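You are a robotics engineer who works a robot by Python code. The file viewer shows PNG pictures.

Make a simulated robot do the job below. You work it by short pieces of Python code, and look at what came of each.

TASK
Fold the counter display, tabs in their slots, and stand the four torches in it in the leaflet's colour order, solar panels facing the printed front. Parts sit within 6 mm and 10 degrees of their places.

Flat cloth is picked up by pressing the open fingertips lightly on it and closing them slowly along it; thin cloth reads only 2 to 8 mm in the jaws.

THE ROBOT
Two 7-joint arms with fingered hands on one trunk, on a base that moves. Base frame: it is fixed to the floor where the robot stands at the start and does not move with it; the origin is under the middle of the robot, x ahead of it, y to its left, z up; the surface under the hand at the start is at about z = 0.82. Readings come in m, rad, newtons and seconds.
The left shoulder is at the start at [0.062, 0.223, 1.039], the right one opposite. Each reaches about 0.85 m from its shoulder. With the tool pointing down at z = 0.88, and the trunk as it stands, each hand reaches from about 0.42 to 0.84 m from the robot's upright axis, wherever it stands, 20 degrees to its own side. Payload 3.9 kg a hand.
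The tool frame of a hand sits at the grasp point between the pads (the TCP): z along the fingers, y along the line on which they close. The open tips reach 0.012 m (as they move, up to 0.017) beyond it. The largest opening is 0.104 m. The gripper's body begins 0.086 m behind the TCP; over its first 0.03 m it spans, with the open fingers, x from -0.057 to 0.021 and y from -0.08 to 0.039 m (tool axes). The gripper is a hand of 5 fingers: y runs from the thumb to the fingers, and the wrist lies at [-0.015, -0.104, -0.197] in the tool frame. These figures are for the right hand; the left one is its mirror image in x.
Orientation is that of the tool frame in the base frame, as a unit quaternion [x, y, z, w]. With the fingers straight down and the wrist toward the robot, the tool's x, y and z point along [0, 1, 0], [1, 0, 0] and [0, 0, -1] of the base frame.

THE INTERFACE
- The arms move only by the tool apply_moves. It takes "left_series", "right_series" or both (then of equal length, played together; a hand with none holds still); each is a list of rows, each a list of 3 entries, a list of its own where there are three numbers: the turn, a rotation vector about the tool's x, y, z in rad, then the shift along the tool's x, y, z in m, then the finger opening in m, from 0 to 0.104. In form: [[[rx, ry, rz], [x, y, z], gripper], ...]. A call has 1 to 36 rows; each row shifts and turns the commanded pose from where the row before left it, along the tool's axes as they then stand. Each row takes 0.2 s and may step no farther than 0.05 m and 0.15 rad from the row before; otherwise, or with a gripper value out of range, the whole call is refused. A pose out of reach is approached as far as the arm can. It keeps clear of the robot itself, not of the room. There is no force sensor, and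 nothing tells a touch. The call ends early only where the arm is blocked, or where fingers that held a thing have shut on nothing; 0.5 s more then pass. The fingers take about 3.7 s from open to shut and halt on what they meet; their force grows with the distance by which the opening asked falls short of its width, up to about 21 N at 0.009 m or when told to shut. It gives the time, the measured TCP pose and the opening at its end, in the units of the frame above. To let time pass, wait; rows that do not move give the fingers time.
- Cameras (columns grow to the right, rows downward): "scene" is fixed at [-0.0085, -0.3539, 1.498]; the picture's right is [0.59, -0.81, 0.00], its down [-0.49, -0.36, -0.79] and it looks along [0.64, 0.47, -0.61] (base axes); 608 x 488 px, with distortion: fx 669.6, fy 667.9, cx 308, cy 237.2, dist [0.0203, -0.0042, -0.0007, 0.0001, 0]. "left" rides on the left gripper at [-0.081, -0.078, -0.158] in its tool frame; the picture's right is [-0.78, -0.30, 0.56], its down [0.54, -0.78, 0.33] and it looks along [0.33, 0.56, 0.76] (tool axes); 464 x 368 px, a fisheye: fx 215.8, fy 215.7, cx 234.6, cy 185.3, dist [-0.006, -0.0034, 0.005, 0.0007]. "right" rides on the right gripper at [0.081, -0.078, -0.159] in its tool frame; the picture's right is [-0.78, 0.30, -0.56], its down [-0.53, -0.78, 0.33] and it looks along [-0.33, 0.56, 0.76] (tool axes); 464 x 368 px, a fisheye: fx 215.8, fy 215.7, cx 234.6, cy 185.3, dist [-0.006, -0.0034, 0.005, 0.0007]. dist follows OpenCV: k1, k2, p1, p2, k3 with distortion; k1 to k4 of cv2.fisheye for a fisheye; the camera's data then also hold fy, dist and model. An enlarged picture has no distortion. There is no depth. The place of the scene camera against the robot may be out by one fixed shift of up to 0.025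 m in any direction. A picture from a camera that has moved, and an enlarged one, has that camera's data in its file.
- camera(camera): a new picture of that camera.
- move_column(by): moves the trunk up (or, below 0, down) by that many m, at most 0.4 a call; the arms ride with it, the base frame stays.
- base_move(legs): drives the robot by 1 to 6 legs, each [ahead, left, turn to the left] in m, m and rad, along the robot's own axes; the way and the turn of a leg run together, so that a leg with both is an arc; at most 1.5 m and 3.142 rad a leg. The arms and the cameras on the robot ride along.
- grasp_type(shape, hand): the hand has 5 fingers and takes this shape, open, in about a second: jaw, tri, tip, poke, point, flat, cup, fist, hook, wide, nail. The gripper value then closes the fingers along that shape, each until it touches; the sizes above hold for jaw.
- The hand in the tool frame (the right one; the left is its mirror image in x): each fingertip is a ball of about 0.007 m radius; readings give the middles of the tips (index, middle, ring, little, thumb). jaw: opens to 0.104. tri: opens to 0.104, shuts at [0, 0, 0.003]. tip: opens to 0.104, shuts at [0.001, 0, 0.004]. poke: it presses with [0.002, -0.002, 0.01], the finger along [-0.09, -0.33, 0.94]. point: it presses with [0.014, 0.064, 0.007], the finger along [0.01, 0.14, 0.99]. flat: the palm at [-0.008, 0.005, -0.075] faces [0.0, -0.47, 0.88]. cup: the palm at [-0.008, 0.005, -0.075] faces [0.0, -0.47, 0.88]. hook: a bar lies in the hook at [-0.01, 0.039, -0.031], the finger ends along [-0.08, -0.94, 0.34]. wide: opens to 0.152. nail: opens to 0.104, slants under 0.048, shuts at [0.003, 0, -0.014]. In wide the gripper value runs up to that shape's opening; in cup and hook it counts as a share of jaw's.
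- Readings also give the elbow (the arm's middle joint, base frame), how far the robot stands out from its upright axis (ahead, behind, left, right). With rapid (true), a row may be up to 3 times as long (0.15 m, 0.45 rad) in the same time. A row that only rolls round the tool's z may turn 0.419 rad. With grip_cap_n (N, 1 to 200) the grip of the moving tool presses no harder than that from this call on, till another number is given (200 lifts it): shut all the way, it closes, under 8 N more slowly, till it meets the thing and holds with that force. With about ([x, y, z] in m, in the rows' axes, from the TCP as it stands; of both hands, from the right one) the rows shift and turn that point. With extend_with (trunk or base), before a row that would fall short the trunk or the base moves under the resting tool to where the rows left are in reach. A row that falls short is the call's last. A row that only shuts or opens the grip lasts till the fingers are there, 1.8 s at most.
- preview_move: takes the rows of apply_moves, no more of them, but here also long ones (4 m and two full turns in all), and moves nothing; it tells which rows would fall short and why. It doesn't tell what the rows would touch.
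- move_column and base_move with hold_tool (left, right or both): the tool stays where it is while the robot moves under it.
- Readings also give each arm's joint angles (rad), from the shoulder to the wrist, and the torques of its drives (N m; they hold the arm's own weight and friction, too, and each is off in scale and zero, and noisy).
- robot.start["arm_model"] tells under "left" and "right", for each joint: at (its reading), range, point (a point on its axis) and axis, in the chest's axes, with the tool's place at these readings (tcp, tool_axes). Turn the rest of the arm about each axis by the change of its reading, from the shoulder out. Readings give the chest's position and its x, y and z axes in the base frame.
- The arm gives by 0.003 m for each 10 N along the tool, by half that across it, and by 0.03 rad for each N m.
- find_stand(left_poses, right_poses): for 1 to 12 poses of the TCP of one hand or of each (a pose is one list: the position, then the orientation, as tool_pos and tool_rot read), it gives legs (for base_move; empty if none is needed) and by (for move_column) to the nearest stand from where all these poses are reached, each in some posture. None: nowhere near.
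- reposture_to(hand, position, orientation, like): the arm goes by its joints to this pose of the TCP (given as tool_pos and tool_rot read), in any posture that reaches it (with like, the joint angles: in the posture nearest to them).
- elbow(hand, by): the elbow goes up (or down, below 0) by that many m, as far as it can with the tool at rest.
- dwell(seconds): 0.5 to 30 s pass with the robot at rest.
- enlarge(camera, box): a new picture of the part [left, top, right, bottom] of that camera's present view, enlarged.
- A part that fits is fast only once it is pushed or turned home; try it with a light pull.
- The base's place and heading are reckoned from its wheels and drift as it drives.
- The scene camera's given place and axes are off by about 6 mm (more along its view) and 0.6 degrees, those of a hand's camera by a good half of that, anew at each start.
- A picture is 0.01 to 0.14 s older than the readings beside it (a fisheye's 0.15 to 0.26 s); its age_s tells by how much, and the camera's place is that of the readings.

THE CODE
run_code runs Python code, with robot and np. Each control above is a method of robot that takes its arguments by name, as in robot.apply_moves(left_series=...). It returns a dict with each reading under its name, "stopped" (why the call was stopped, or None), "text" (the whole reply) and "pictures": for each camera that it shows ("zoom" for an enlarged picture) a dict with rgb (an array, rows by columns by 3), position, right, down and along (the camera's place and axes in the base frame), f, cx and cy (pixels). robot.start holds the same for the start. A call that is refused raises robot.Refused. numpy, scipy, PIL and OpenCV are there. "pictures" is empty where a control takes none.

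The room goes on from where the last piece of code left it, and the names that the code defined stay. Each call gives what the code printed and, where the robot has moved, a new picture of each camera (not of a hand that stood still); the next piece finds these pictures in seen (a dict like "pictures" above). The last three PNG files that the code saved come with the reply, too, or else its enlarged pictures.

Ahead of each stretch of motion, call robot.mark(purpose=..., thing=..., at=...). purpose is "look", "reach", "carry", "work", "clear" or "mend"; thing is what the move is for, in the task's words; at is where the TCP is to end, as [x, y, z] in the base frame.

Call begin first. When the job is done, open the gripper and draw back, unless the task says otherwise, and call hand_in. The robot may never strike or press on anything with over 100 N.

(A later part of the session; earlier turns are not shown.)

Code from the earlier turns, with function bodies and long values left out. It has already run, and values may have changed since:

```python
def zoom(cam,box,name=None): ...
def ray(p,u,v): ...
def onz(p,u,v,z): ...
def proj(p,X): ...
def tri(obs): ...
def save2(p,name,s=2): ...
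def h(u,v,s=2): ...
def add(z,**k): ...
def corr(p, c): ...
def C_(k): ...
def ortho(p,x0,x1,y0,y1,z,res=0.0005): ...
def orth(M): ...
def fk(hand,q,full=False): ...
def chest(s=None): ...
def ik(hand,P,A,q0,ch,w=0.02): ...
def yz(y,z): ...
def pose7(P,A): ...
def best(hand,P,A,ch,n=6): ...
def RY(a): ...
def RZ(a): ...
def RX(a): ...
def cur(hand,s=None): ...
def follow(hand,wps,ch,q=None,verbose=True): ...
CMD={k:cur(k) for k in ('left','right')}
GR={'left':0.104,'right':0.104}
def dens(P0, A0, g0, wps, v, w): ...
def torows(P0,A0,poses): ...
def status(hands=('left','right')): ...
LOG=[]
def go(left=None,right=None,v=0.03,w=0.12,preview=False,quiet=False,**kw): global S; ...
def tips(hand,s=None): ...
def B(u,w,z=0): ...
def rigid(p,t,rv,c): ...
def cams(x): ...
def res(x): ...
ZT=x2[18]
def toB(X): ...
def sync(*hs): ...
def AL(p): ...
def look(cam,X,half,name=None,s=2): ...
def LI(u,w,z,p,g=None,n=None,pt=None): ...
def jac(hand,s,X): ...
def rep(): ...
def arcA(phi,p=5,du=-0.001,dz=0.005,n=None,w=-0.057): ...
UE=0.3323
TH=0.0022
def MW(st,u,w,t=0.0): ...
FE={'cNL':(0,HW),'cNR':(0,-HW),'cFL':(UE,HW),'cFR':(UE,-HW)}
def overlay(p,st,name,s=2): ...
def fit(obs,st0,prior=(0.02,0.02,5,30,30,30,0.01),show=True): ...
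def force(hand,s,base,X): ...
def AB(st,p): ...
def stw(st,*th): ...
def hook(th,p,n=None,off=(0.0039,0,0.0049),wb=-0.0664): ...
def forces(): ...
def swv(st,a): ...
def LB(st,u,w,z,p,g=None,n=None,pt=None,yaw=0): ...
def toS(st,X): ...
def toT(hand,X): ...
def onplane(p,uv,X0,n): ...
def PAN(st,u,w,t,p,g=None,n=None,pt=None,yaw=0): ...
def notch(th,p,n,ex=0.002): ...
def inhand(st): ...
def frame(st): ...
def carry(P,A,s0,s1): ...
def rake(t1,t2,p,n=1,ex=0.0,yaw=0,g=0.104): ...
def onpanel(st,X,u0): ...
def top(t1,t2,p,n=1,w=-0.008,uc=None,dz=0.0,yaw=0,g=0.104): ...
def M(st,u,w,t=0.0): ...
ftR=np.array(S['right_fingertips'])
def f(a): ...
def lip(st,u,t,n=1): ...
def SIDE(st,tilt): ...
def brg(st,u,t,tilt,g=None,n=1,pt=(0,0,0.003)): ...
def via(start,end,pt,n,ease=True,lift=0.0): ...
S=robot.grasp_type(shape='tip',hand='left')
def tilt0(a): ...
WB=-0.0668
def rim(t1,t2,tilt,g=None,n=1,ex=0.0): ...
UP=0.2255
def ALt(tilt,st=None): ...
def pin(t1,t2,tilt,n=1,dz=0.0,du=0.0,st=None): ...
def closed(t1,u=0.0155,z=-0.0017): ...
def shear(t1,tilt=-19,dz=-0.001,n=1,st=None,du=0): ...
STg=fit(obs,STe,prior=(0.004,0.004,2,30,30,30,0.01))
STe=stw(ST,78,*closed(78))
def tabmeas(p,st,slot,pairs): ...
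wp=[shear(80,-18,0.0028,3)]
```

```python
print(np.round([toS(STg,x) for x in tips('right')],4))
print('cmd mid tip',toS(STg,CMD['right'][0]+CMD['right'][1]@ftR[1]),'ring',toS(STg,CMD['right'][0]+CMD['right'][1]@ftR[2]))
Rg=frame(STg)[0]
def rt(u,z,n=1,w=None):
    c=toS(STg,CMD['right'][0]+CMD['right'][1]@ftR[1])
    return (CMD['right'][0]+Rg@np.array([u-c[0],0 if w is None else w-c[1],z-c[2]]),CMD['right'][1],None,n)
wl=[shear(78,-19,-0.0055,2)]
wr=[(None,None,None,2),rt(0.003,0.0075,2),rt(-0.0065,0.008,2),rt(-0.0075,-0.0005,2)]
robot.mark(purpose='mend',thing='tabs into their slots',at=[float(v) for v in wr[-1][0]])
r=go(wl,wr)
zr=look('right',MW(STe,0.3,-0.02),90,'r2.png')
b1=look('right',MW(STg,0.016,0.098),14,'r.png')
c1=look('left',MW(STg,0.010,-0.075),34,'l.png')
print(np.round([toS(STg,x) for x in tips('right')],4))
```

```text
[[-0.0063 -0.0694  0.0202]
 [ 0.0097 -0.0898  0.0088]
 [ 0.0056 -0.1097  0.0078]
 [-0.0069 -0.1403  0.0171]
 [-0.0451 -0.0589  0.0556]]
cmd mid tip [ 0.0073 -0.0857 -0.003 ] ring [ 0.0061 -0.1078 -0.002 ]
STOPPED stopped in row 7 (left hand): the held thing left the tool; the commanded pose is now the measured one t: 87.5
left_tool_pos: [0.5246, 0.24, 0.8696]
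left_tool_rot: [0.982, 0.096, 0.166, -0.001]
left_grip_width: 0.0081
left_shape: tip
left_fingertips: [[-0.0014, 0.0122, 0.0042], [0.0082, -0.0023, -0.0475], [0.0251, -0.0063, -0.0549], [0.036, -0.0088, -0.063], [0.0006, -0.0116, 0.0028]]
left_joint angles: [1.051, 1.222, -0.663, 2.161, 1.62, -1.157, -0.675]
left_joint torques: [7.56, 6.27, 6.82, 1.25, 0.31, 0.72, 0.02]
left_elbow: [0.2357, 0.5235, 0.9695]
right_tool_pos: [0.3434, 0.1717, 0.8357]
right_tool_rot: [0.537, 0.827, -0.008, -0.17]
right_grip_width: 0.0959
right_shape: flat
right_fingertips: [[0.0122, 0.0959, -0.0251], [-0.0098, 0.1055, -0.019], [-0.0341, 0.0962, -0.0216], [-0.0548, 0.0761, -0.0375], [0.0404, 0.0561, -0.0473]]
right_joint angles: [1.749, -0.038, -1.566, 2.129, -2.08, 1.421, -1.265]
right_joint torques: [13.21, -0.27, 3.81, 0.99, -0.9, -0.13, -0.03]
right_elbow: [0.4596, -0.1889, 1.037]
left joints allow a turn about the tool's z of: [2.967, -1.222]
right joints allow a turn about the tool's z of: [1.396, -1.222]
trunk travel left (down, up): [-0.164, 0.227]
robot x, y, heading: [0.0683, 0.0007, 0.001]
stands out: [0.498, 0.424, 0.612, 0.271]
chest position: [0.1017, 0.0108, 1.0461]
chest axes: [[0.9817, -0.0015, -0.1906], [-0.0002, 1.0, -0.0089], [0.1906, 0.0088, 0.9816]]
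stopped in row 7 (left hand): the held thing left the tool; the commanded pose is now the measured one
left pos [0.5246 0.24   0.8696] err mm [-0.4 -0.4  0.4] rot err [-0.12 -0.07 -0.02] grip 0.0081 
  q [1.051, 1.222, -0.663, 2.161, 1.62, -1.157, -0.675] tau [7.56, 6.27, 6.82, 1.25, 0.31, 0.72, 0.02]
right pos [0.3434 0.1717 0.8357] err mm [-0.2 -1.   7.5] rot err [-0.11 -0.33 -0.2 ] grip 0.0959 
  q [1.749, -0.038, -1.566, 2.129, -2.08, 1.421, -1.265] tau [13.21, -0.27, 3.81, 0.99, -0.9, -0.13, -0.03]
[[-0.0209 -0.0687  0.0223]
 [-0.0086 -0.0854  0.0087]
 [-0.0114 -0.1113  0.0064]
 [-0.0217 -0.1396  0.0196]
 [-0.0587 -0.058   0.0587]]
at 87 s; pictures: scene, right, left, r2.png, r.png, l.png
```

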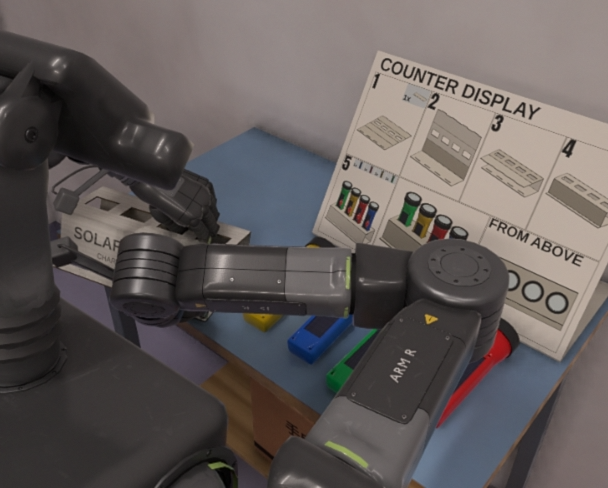

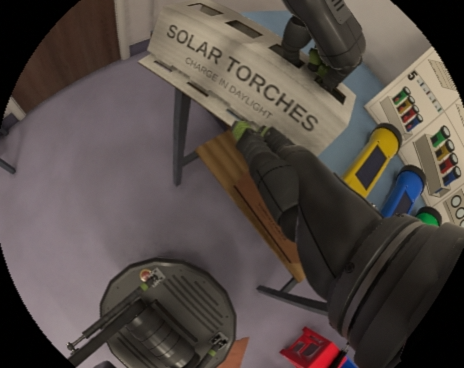

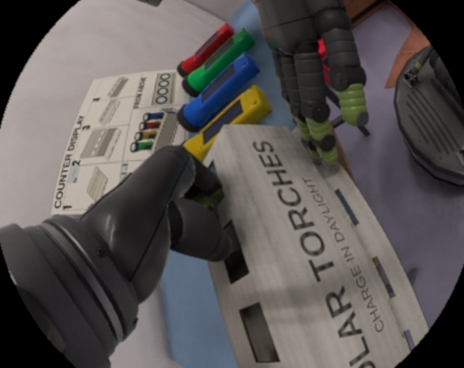

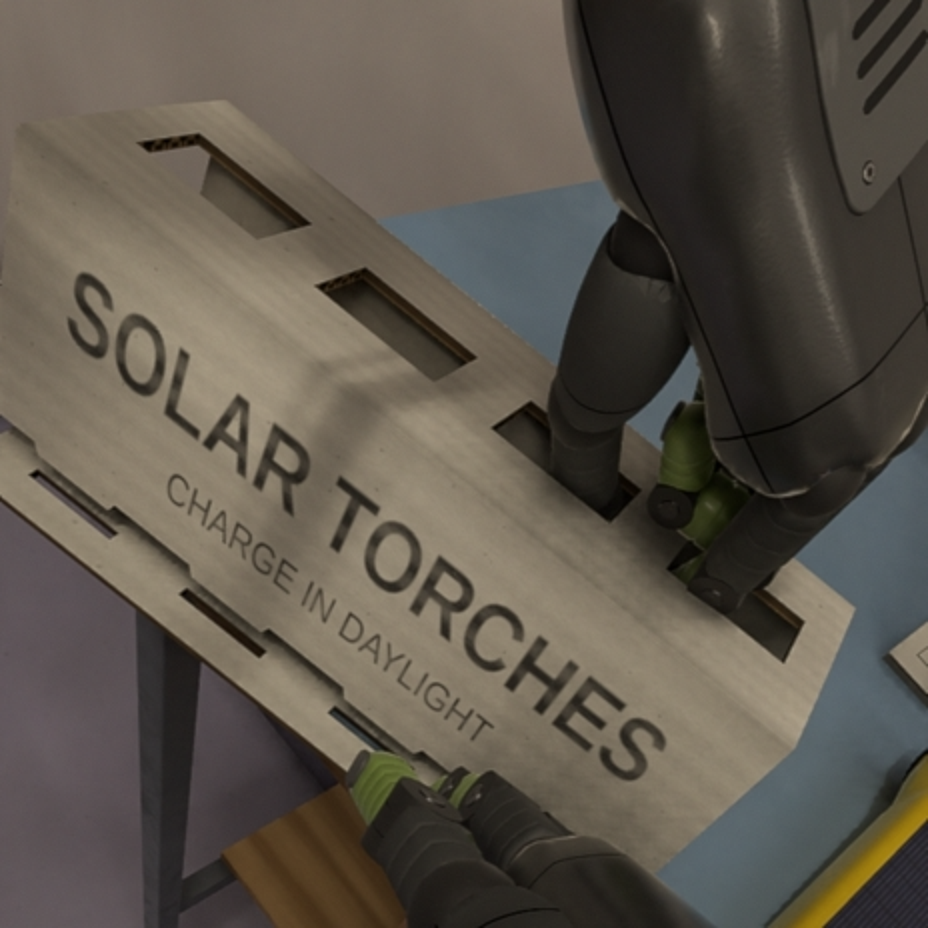

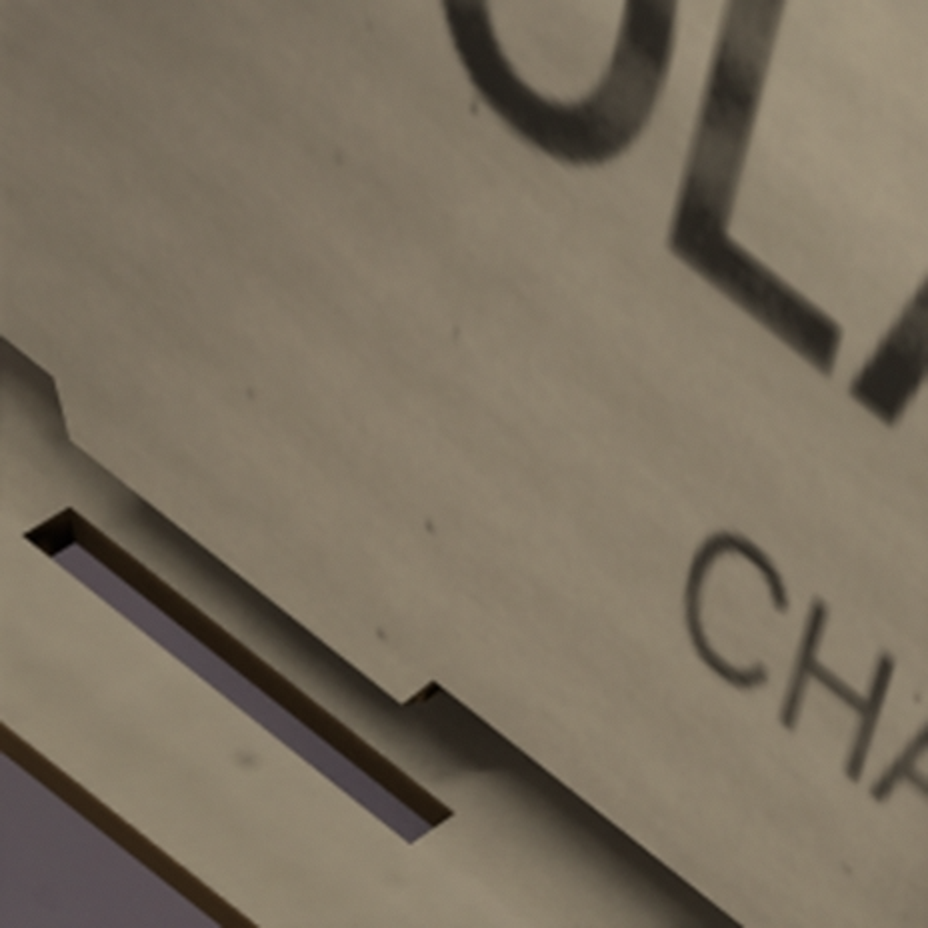

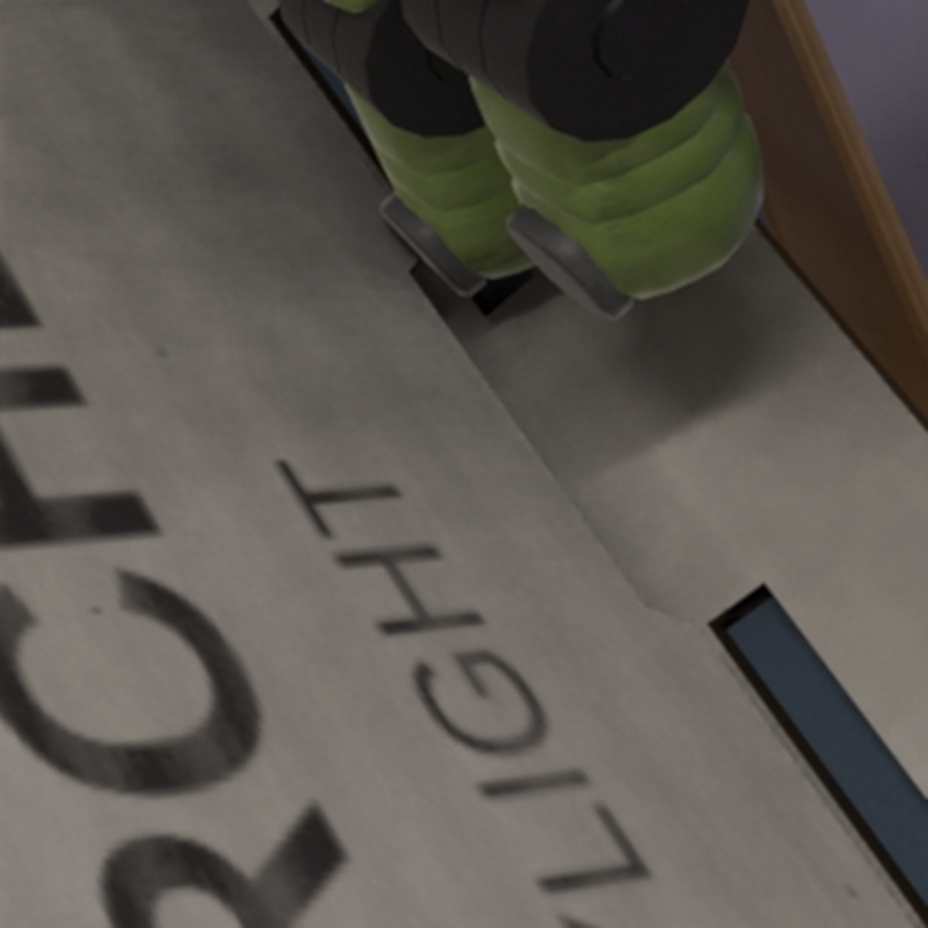

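```python
STe=np.r_[-0.05,-0.0145,12.5,63,113,64,0]
zs=look('scene',MW(STe,0.2,0),130,'s.png')
zl=look('left',MW(STe,0.3,-0.03),120,'l.png')
zr2=look('right',MW(STe,0.22,WB),40,'r.png')
```

```text
at 87 s; pictures: s.png, l.png, r.png
```

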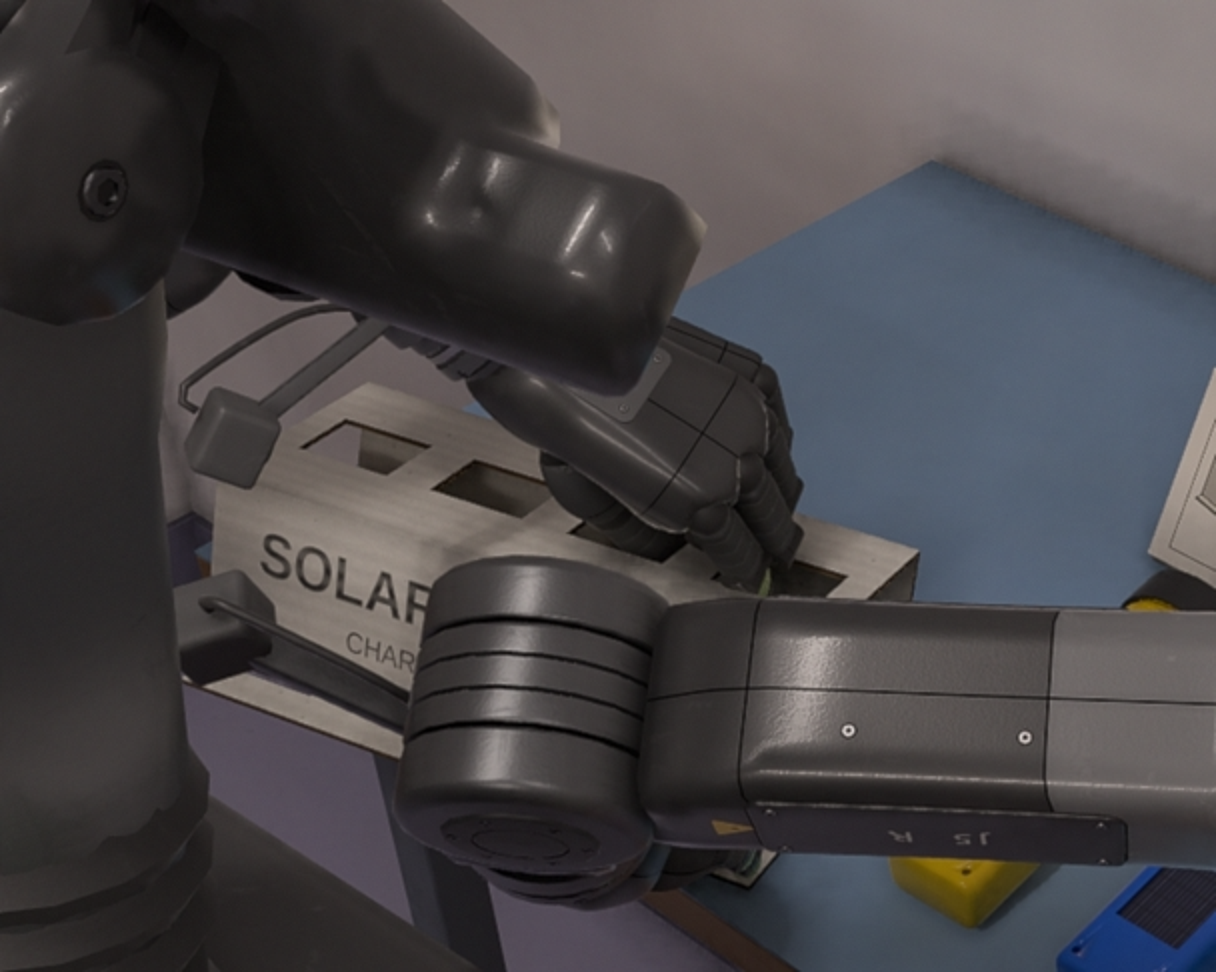

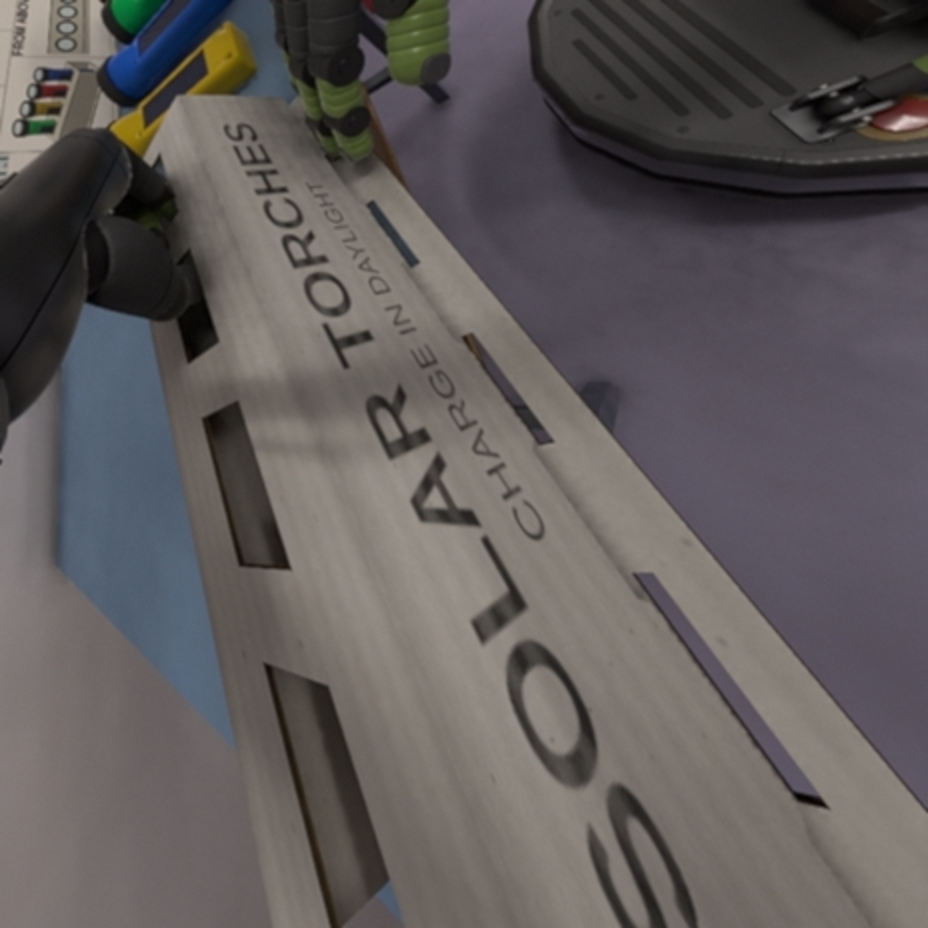

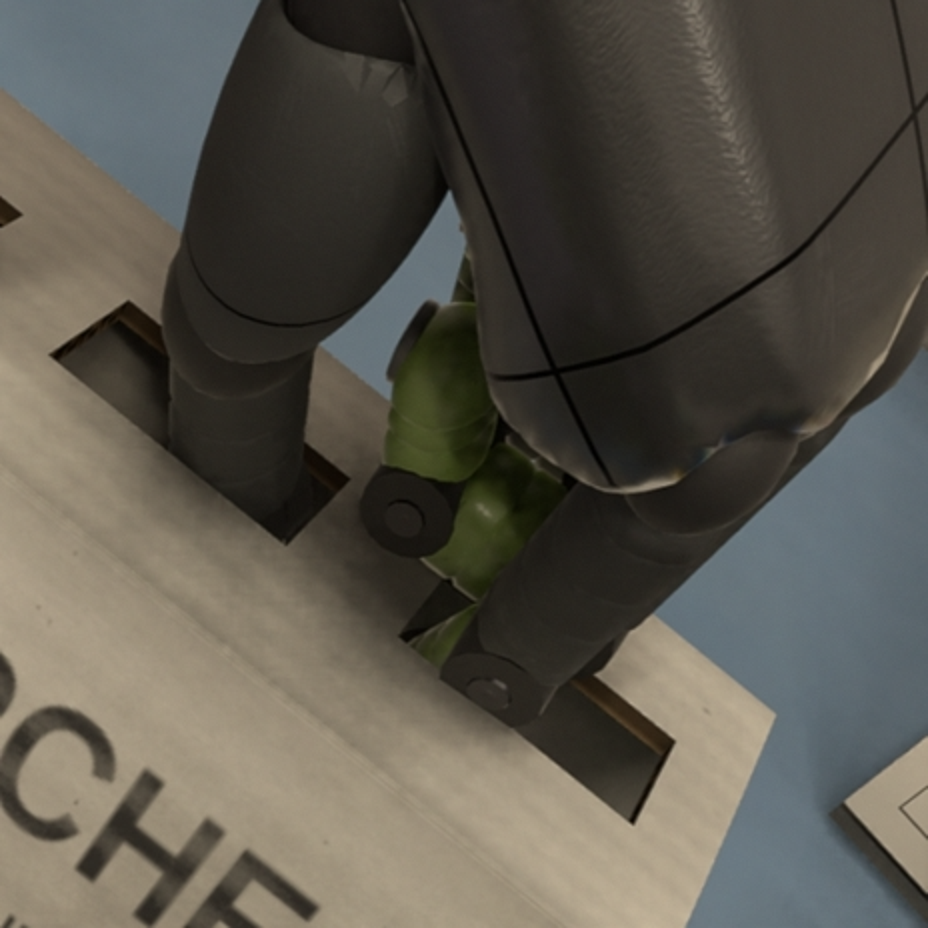

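```python
obs=[(zs,{'k2Lo':(368,381),'k2Ro':(920,552),'h1FLo':(300,448),'h1NLo':(346,420),'h1NRo':(431,445),'h1FRo':(387,475),'h2FLo':(432,490),'h2NLo':(475,459),'h2FRo':(521,518),'h4NRo':(847,576),'cNR':(749,884)}),
(zr,{'k3Lo':(19,126),'k2Lo':(225,99),'k2Ro':(855,609),'s1NL':(28,474),'s1FL':(38,470),'s1FR':(119,534),'s1NR':(110,539),'s2NL':(178,594),'s2FL':(187,589),'s2FR':(268,653),'s2NR':(260,658),'s3NL':(327,712),'s3FL':(335,706),'h1FLo':(135,143),'h1NLo':(198,132),'h1NRo':(311,223),'h1FRo':(257,239),'h2FLo':(315,286),'h2NLo':(366,266),'h2NRo':(478,357),'h2FRo':(433,382),'h3FLo':(491,429),'h3NLo':(531,400),'h3FRo':(610,522),'h3NRo':(642,491),'h4FLo':(667,569),'h4NRo':(804,623),'h4FRo':(785,664)}),
(zl,{'h2NRo':(202,418),'h2FRo':(239,400),'h2FLo':(292,570),'h2NLo':(239,567),'h1NRo':(264,663),'h1FRo':(330,687),'s1FR':(633,573),'s1NR':(651,573),'s1NL':(830,809),'s2FR':(461,337),'s2NR':(474,333),'s2NL':(554,442),'s2FL':(539,445),'s3FR':(366,204),'s3NR':(374,200),'s3NL':(419,263),'s3FL':(409,267)})]
STg=fit(obs,STe,prior=(0.01,0.01,4,30,30,30,3))
print('tab',M(np.r_[0,0,0,STg[3:6],0],UE+0.0032,0,TH/2))
print('pinch pt in cmd tool',CMD['left'][1].T@(MW(STg,UP,WB,TH/2)-CMD['left'][0]))
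print('rim',toT('left',MW(STg,0.2342,WB,TH)),'back rim',toT('left',MW(STg,0.2058,WB,TH)))
print(np.round([toS(STg,x) for x in tips('right')],4));print(np.round([toS(STg,x) for x in tips('left')],4))
tabmeas(b1,STg,[(21,536),(412,842)],{'tab':((70,440),(403,704)),'shoulder':((53,376),(434,681)),'far':((70,507),(455,814))})
print('corners B',[toB(MW(STg,*FE[n])) for n in ('cNL','cNR','k1L','k1R')])
```

```text
state [ -0.0551  -0.0177  13.8564  65.5777 108.2076  64.       0.0572] +- [ 0.0006  0.0006  0.0924  0.3328  0.4142 30.      0.2154] res mm [1.  0.7 0.5 0.7 0.4 0.5 1.  0.3 0.4 0.6 0.5 0.6 0.8 0.1 0.1 0.4 0.2 0.2 0.2 0.4 0.4 0.2 0.5 0.1 0.1 0.  0.1 0.3 0.4 0.3 0.2 0.2 0.1 0.1 0.5 0.3 0.2
 0.6 0.2 0.2 0.2 0.2 0.2 0.  0.1 0.2 0.1 0.4 0.2 0.6 0.2 0.2 0.2 0.7 0.5 1. ]
tab [0.0071 0.     0.0121]
pinch pt in cmd tool [-0.0026  0.0031 -0.0226]
rim [-0.01    0.0032 -0.0272] back rim [ 0.0157  0.003  -0.0152]
[[-0.0026 -0.0668  0.0223]
 [ 0.0091 -0.0839  0.0087]
 [ 0.0054 -0.1097  0.0064]
 [-0.0058 -0.1377  0.0196]
 [-0.0401 -0.0548  0.0587]]
[[ 0.0933 -0.0767  0.0439]
 [ 0.0856 -0.0606  0.0955]
 [ 0.0992 -0.0563  0.1079]
 [ 0.1068 -0.0535  0.119 ]
 [ 0.0948 -0.0528  0.0452]]
tab u 0.017 z 0.0076 apparent u 0.0233
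shoulder u 0.0181 z 0.0104 apparent u 0.0269
far u 0.0186 z -0.0001 apparent u 0.0185
corners B [array([-0.0873,  0.1129, -0.    ]), array([-0.0229, -0.1483, -0.    ]), array([0.0143, 0.1379, 0.0001]), array([ 0.0787, -0.1233,  0.0001])]
at 87 s; pictures: none, as the robot has not moved
```

```python
Rg=frame(STg)[0]
def rel(hand,du=0,dw=0,dz=0,n=1,g=None,base=None):
    P,A=(base or CMD[hand])[:2];return (P+Rg@np.array([du,dw,dz]),A,g,n)
print(GR)
wr=[rel('right',du=-0.001,dz=-0.0075,n=2)]
wl=[(None,None,None,1),rel('left',dz=-0.0035,n=3)]
robot.mark(purpose='work',thing='tabs into their slots',at=[float(v) for v in wl[-1][0]])
r=go(wl,wr)
zr=look('right',MW(STg,0.3,-0.02),90,'r2.png')
b1=look('right',MW(STg,0.016,0.098),14,'r.png')
c1=look('left',MW(STg,0.012,-0.075),34,'l.png')
print(np.round([toS(STg,x) for x in tips('right')],4))
```

```text
{'left': 0.008, 'right': 0.104}
t 88.8
left pos [0.5239 0.2406 0.8672] err mm [-0.7  0.6  1.1] rot err [-0.15  0.21  0.09] grip 0.0081 
  q [1.042, 1.223, -0.665, 2.159, 1.618, -1.15, -0.679] tau [7.31, 6.68, 6.25, 1.65, 0.37, 0.23, 0.05]
right pos [0.3429 0.1732 0.8297] err mm [0.5 1.7 1.5] rot err [ 0.58 -1.18 -0.19] grip 0.0959 
  q [1.744, -0.047, -1.587, 2.138, -2.119, 1.422, -1.244] tau [13.07, -0.28, 3.13, 0.65, -0.57, -0.03, 0.0]
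[[-0.0029 -0.0656  0.0186]
 [ 0.0111 -0.0826  0.006 ]
 [ 0.0085 -0.1062  0.0062]
 [-0.0063 -0.1364  0.0154]
 [-0.0412 -0.0537  0.0542]]
at 89 s; pictures: scene, right, r2.png, r.png, l.png
```

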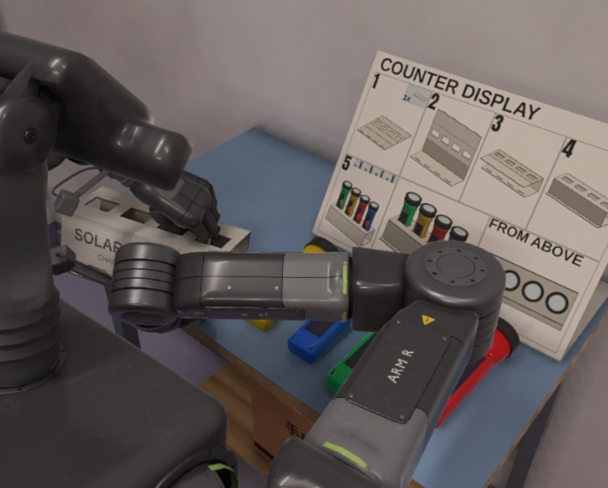

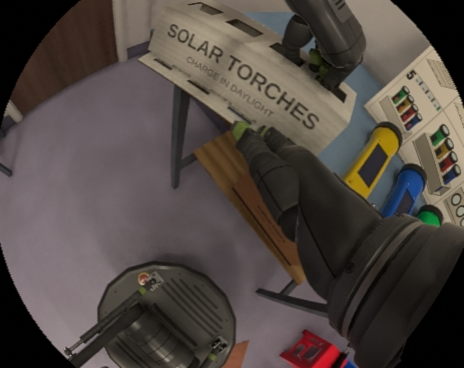

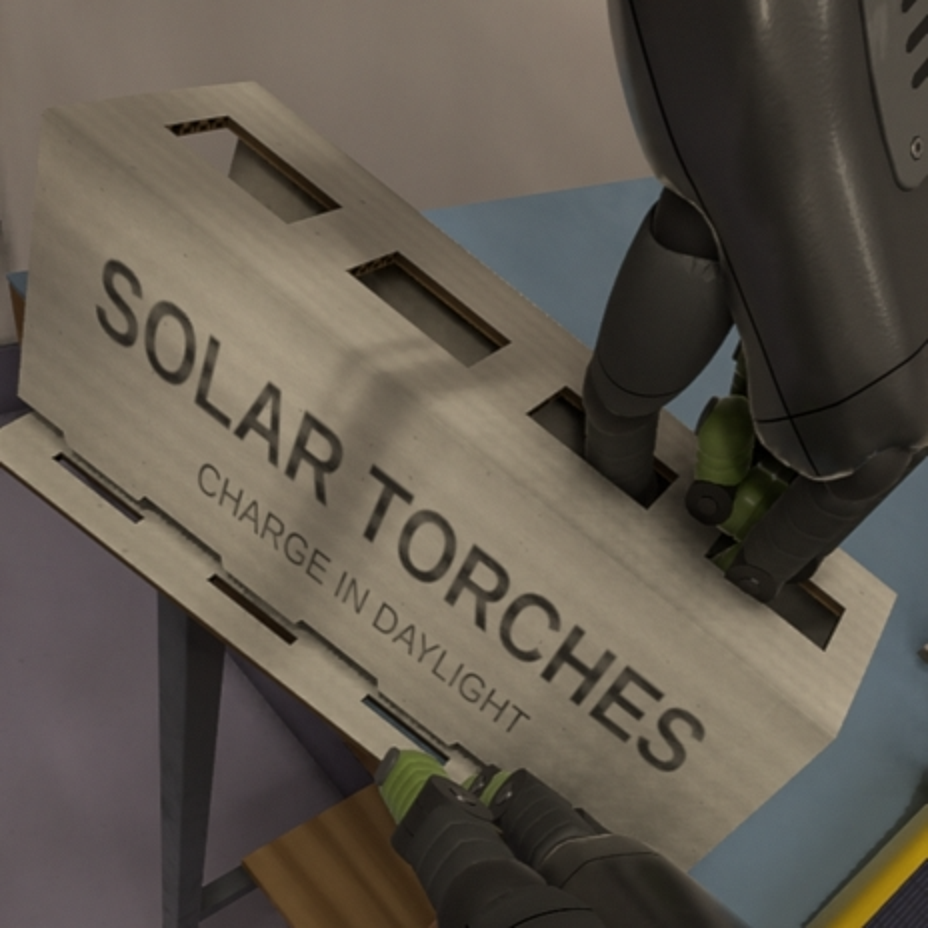

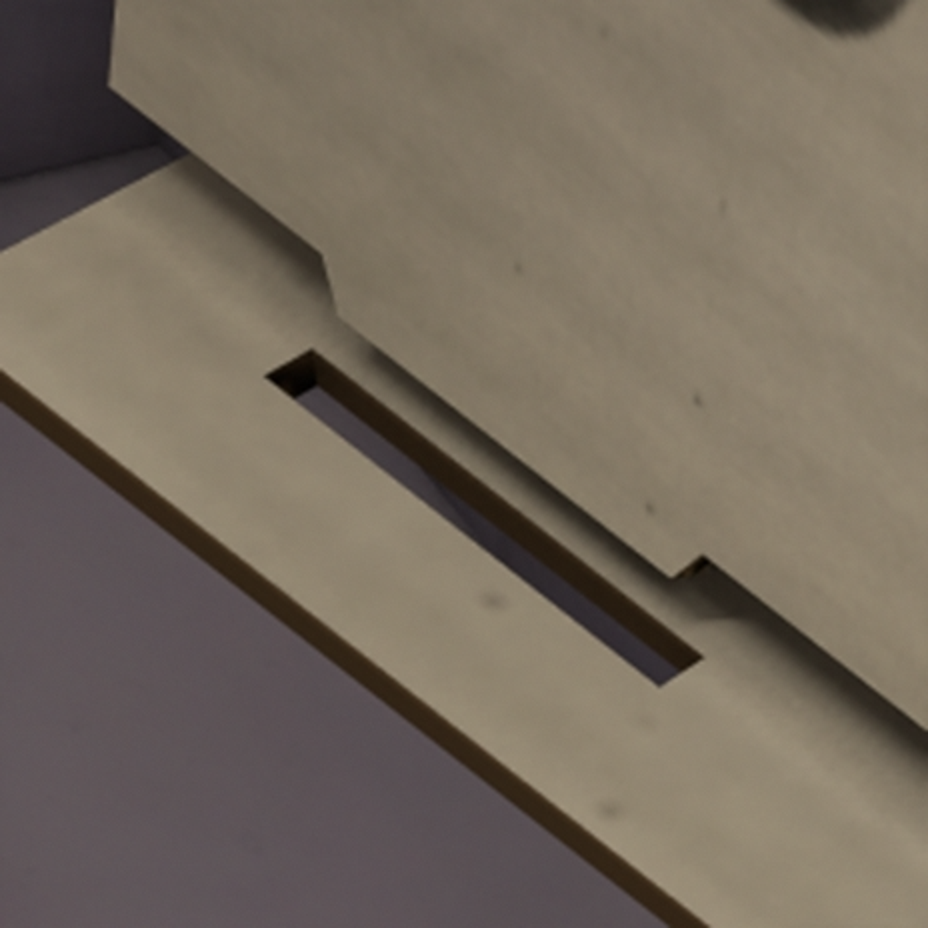

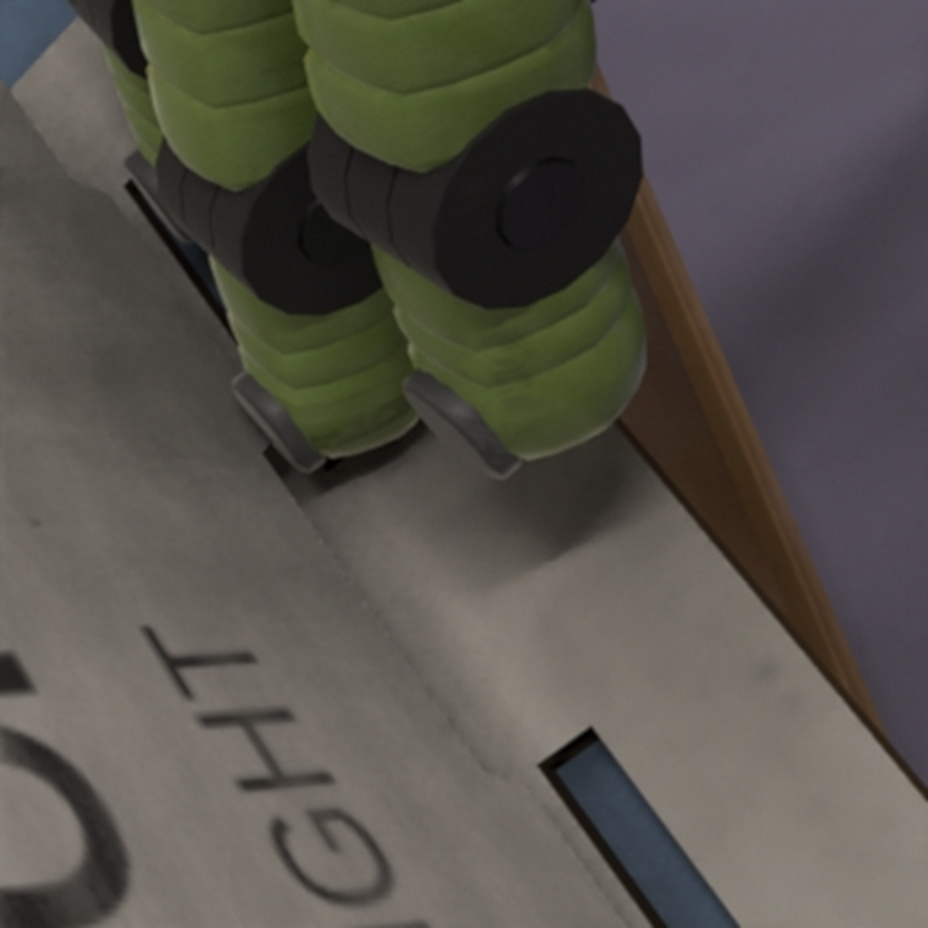

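```python
tabmeas(b1,STg,[(264,377),(659,686)],{'tab':((338,317),(674,578)),'shoulder':((322,254),(705,555)),'far':((313,349),(705,658))})
print('cam L',toS(STg,c1['position']))
for nm,uv,zz in [('s3NR',(592,726),0),('s3FR',(538,765),0),('s4FR',(123,186),0),('nail',(233,385),0.006),('nail',(303,474),0.006),('nail',(268,437),0.004),('tab3 edge',(580,858),0.004),('shoulder',(400,650),0.007)]:
    print(nm,toS(STg,onz(c1,*h(*uv),ZT+zz)))
zr2=look('right',MW(STg,0.22,WB),40,'r.png')
```

```text
tab u 0.0189 z 0.0041 apparent u 0.0225
shoulder u 0.0199 z 0.0069 apparent u 0.0261
far u 0.0187 z -0.0001 apparent u 0.0187
cam L [-0.0346  0.0186  0.1688]
s3NR [ 0.0125 -0.0517  0.    ]
s3FR [ 0.0172 -0.0517  0.    ]
s4FR [ 0.0173 -0.1173  0.    ]
nail [ 0.0175 -0.0898  0.006 ]
nail [ 0.0171 -0.0794  0.006 ]
nail [ 0.0183 -0.0852  0.004 ]
tab3 edge [ 0.0173 -0.0429  0.004 ]
shoulder [ 0.0183 -0.0621  0.007 ]
at 89 s; pictures: r.png
```

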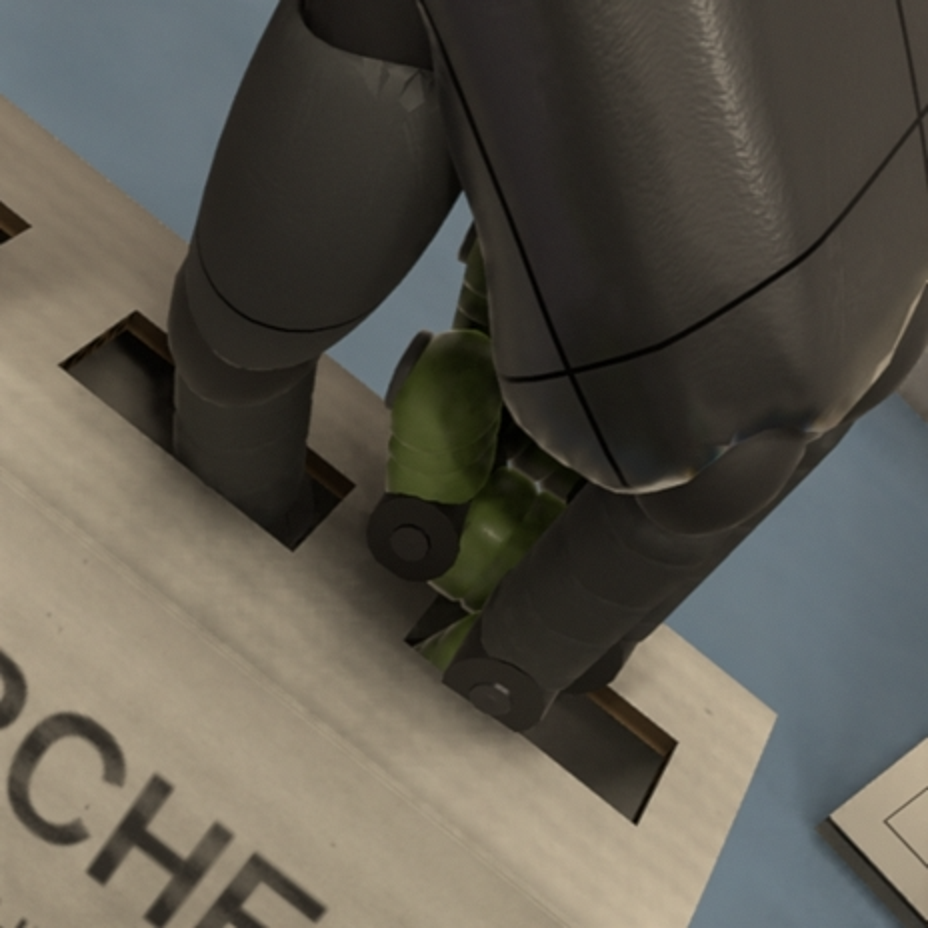

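```python
wl=[rel('left',du=0.003,dz=-0.0025,n=2)]
wr=[(None,None,None,1),rel('right',du=0.0,dz=0.0068,n=2)]
robot.mark(purpose='work',thing='tabs into their slots',at=[float(v) for v in wl[-1][0]])
r=go(wl,wr)
b1=look('right',MW(STg,0.016,0.098),14,'r.png')
c1=look('left',MW(STg,0.012,-0.075),34,'l.png')
print(np.round([toS(STg,x) for x in tips('right')],4))
```

```text
t 89.8
left pos [0.5276 0.2401 0.8643] err mm [ 0.1 -0.5  0.7] rot err [-0.14  0.1   0.09] grip 0.0077 
  q [1.04, 1.216, -0.67, 2.152, 1.609, -1.148, -0.684] tau [7.81, 6.73, 6.88, 1.65, 0.29, 0.64, 0.0]
right pos [0.3426 0.1717 0.8349] err mm [ 0.2  0.2 -0.1] rot err [ 0.11 -0.33  0.21] grip 0.0959 
  q [1.751, -0.044, -1.567, 2.131, -2.084, 1.422, -1.262] tau [13.64, 0.28, 5.32, 0.5, -0.9, -0.13, -0.16]
[[-0.0036 -0.0663  0.0221]
 [ 0.0093 -0.0854  0.0084]
 [ 0.0056 -0.1088  0.0073]
 [-0.0065 -0.1372  0.0194]
 [-0.0413 -0.0545  0.0583]]
at 90 s; pictures: scene, right, left, r.png, l.png
```

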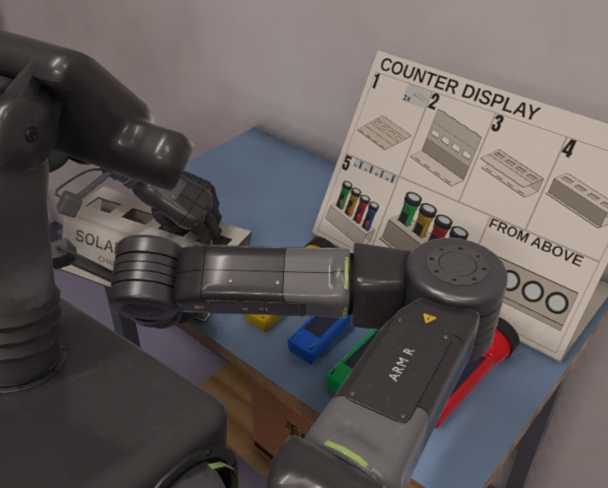

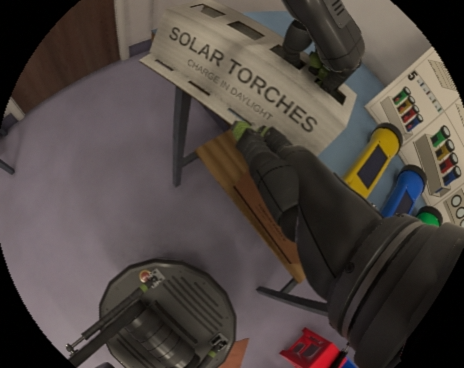

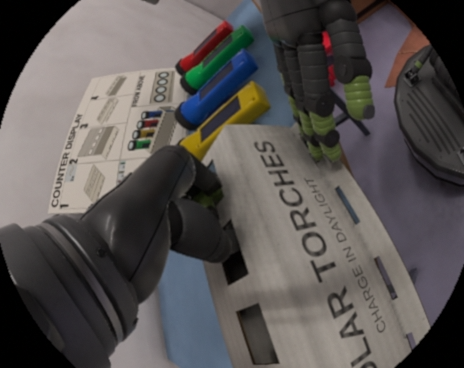

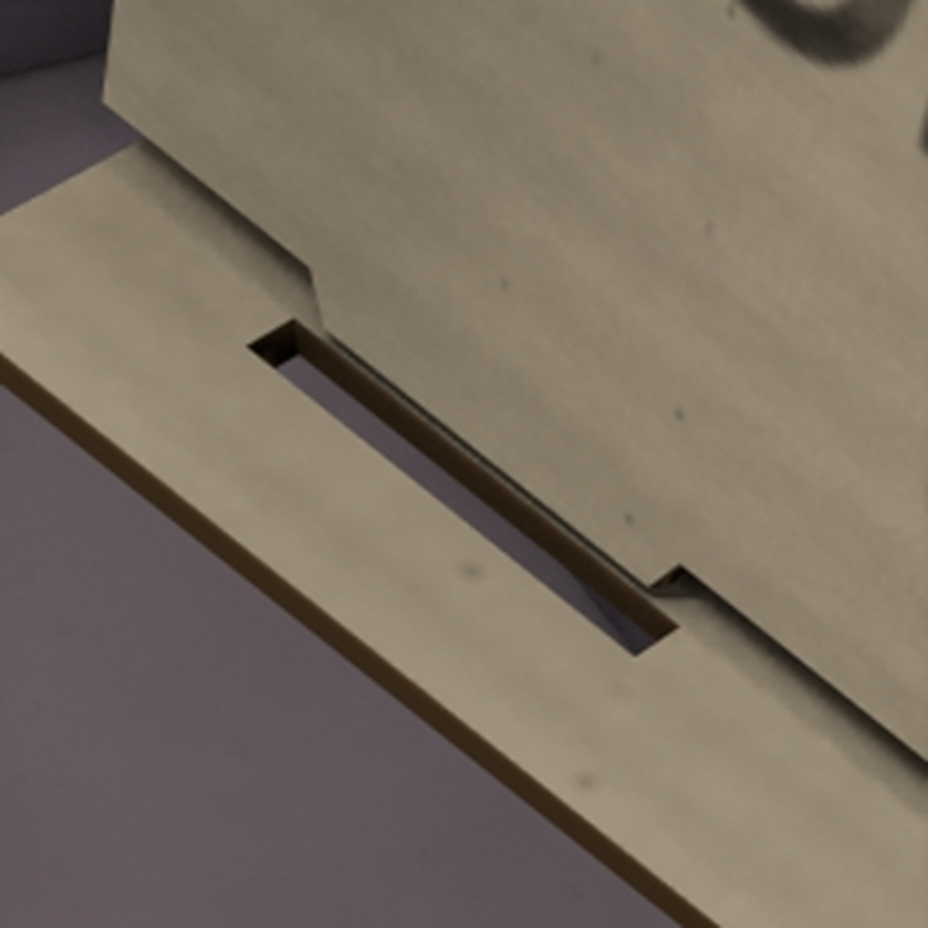

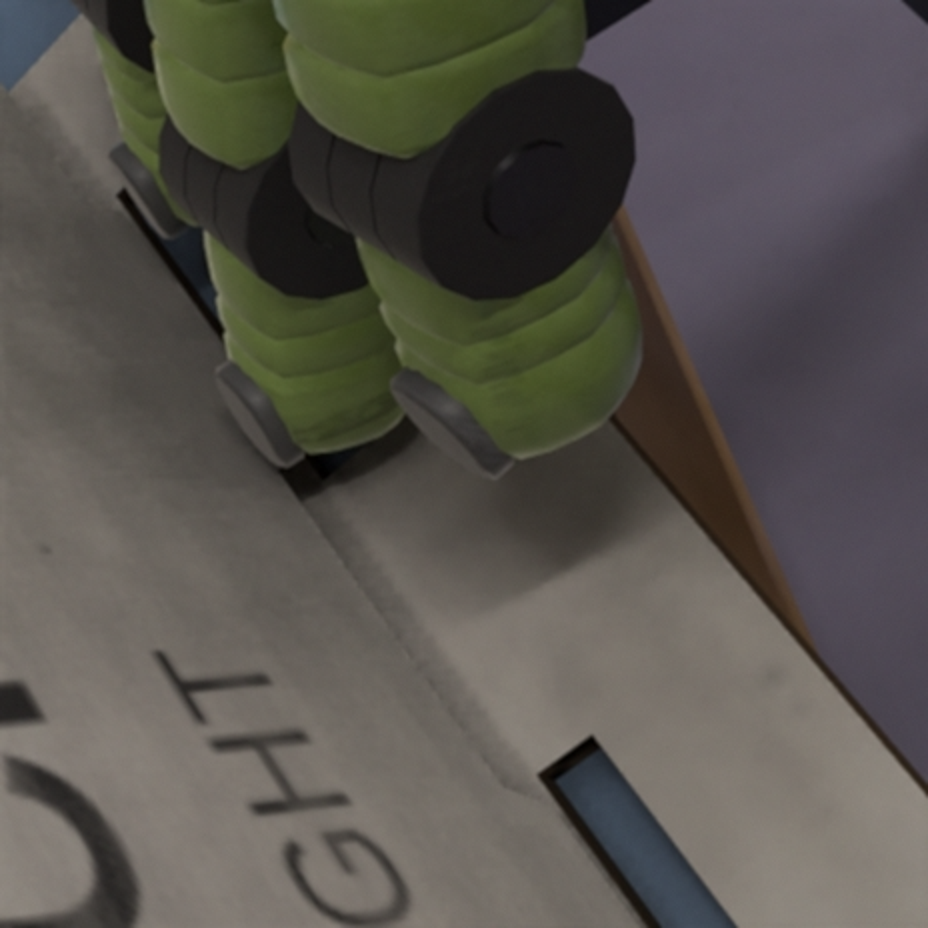

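```python
tabmeas(b1,STg,[(246,347),(636,657)],{'tab':((325,330),(651,586)),'shoulder':((310,266),(682,564)),'far':((294,318),(680,627))})
for nm,uv,zz in [('s3NR',(592,736),0),('s3FR',(538,775),0),('s4FR',(116,195),0),('nail',(218,375),0.007),('nail',(280,468),0.007),('tab3 edge',(582,850),0.001),('shoulder',(400,645),0.004)]:
    print(nm,toS(STg,onz(c1,*h(*uv),ZT+zz)))
print(S['right_fingertips'],ftR)
zr=look('right',MW(STg,0.3,-0.02),90,'r2.png')
```

```text
tab u 0.0189 z 0.0011 apparent u 0.0198
shoulder u 0.02 z 0.0039 apparent u 0.0233
far u 0.0186 z 0.0 apparent u 0.0187
s3NR [ 0.0127 -0.0514  0.    ]
s3FR [ 0.0172 -0.0514  0.    ]
s4FR [ 0.0172 -0.117   0.    ]
nail [ 0.017  -0.0907  0.007 ]
nail [ 0.0173 -0.0805  0.007 ]
tab3 edge [ 0.0175 -0.0447  0.001 ]
shoulder [ 0.0186 -0.0641  0.004 ]
[[0.0122, 0.0959, -0.0251], [-0.012, 0.106, -0.0196], [-0.0337, 0.0969, -0.0228], [-0.0548, 0.0761, -0.0375], [0.0404, 0.0561, -0.0473]] [[ 0.0122  0.0959 -0.0251]
 [-0.0118  0.1061 -0.0185]
 [-0.032   0.0986 -0.0239]
 [-0.0548  0.0761 -0.0375]
 [ 0.0404  0.0561 -0.0473]]
at 90 s; pictures: r2.png
```

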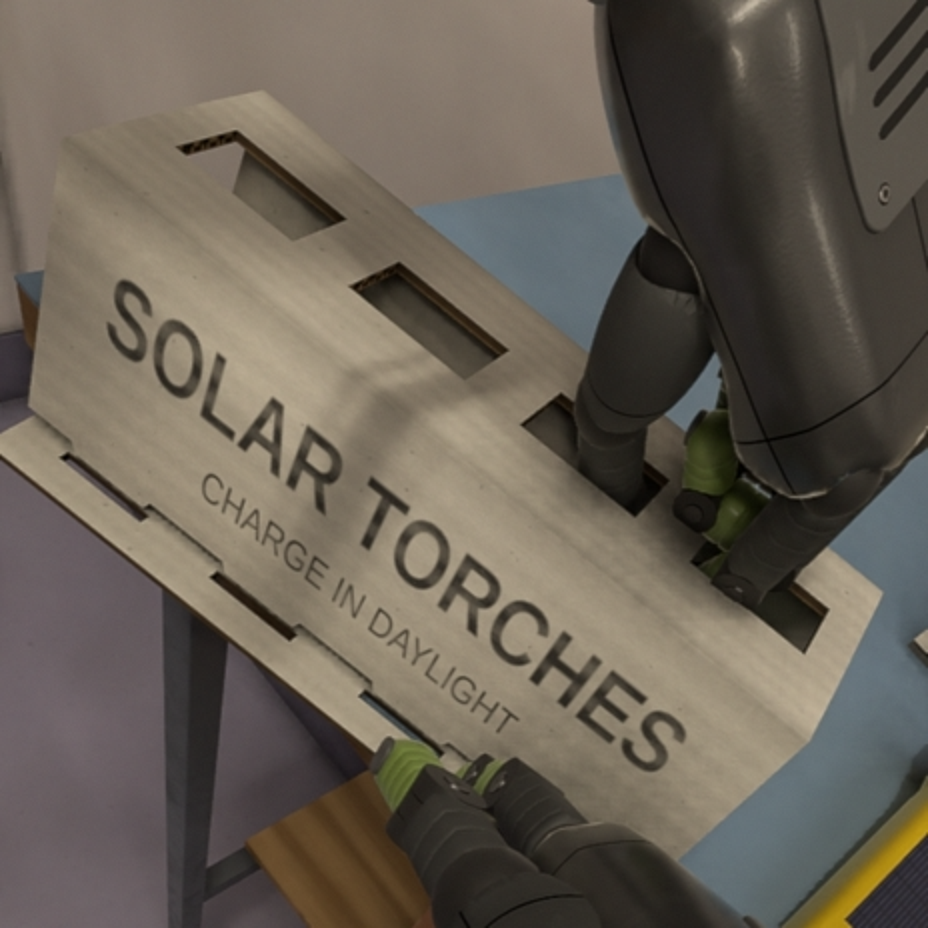

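```python
wl=[rel('left',du=0.0,dz=0.0025,n=1)]
robot.mark(purpose='work',thing='tabs into their slots',at=[float(v) for v in wl[-1][0]])
r=go(wl)
b1=look('right',MW(STg,0.016,0.098),14,'r.png')
c1=look('left',MW(STg,0.012,-0.075),34,'l.png')
```

```text
t 90.5
left pos [0.5292 0.2405 0.8664] err mm [ 1.7 -0.1  0.3] rot err [-0.14  0.1   0.09] grip 0.0088 
  q [1.045, 1.215, -0.667, 2.149, 1.614, -1.154, -0.686] tau [7.78, 6.41, 6.92, 1.63, 0.46, 0.68, 0.03]
at 90 s; pictures: scene, r.png, l.png
```

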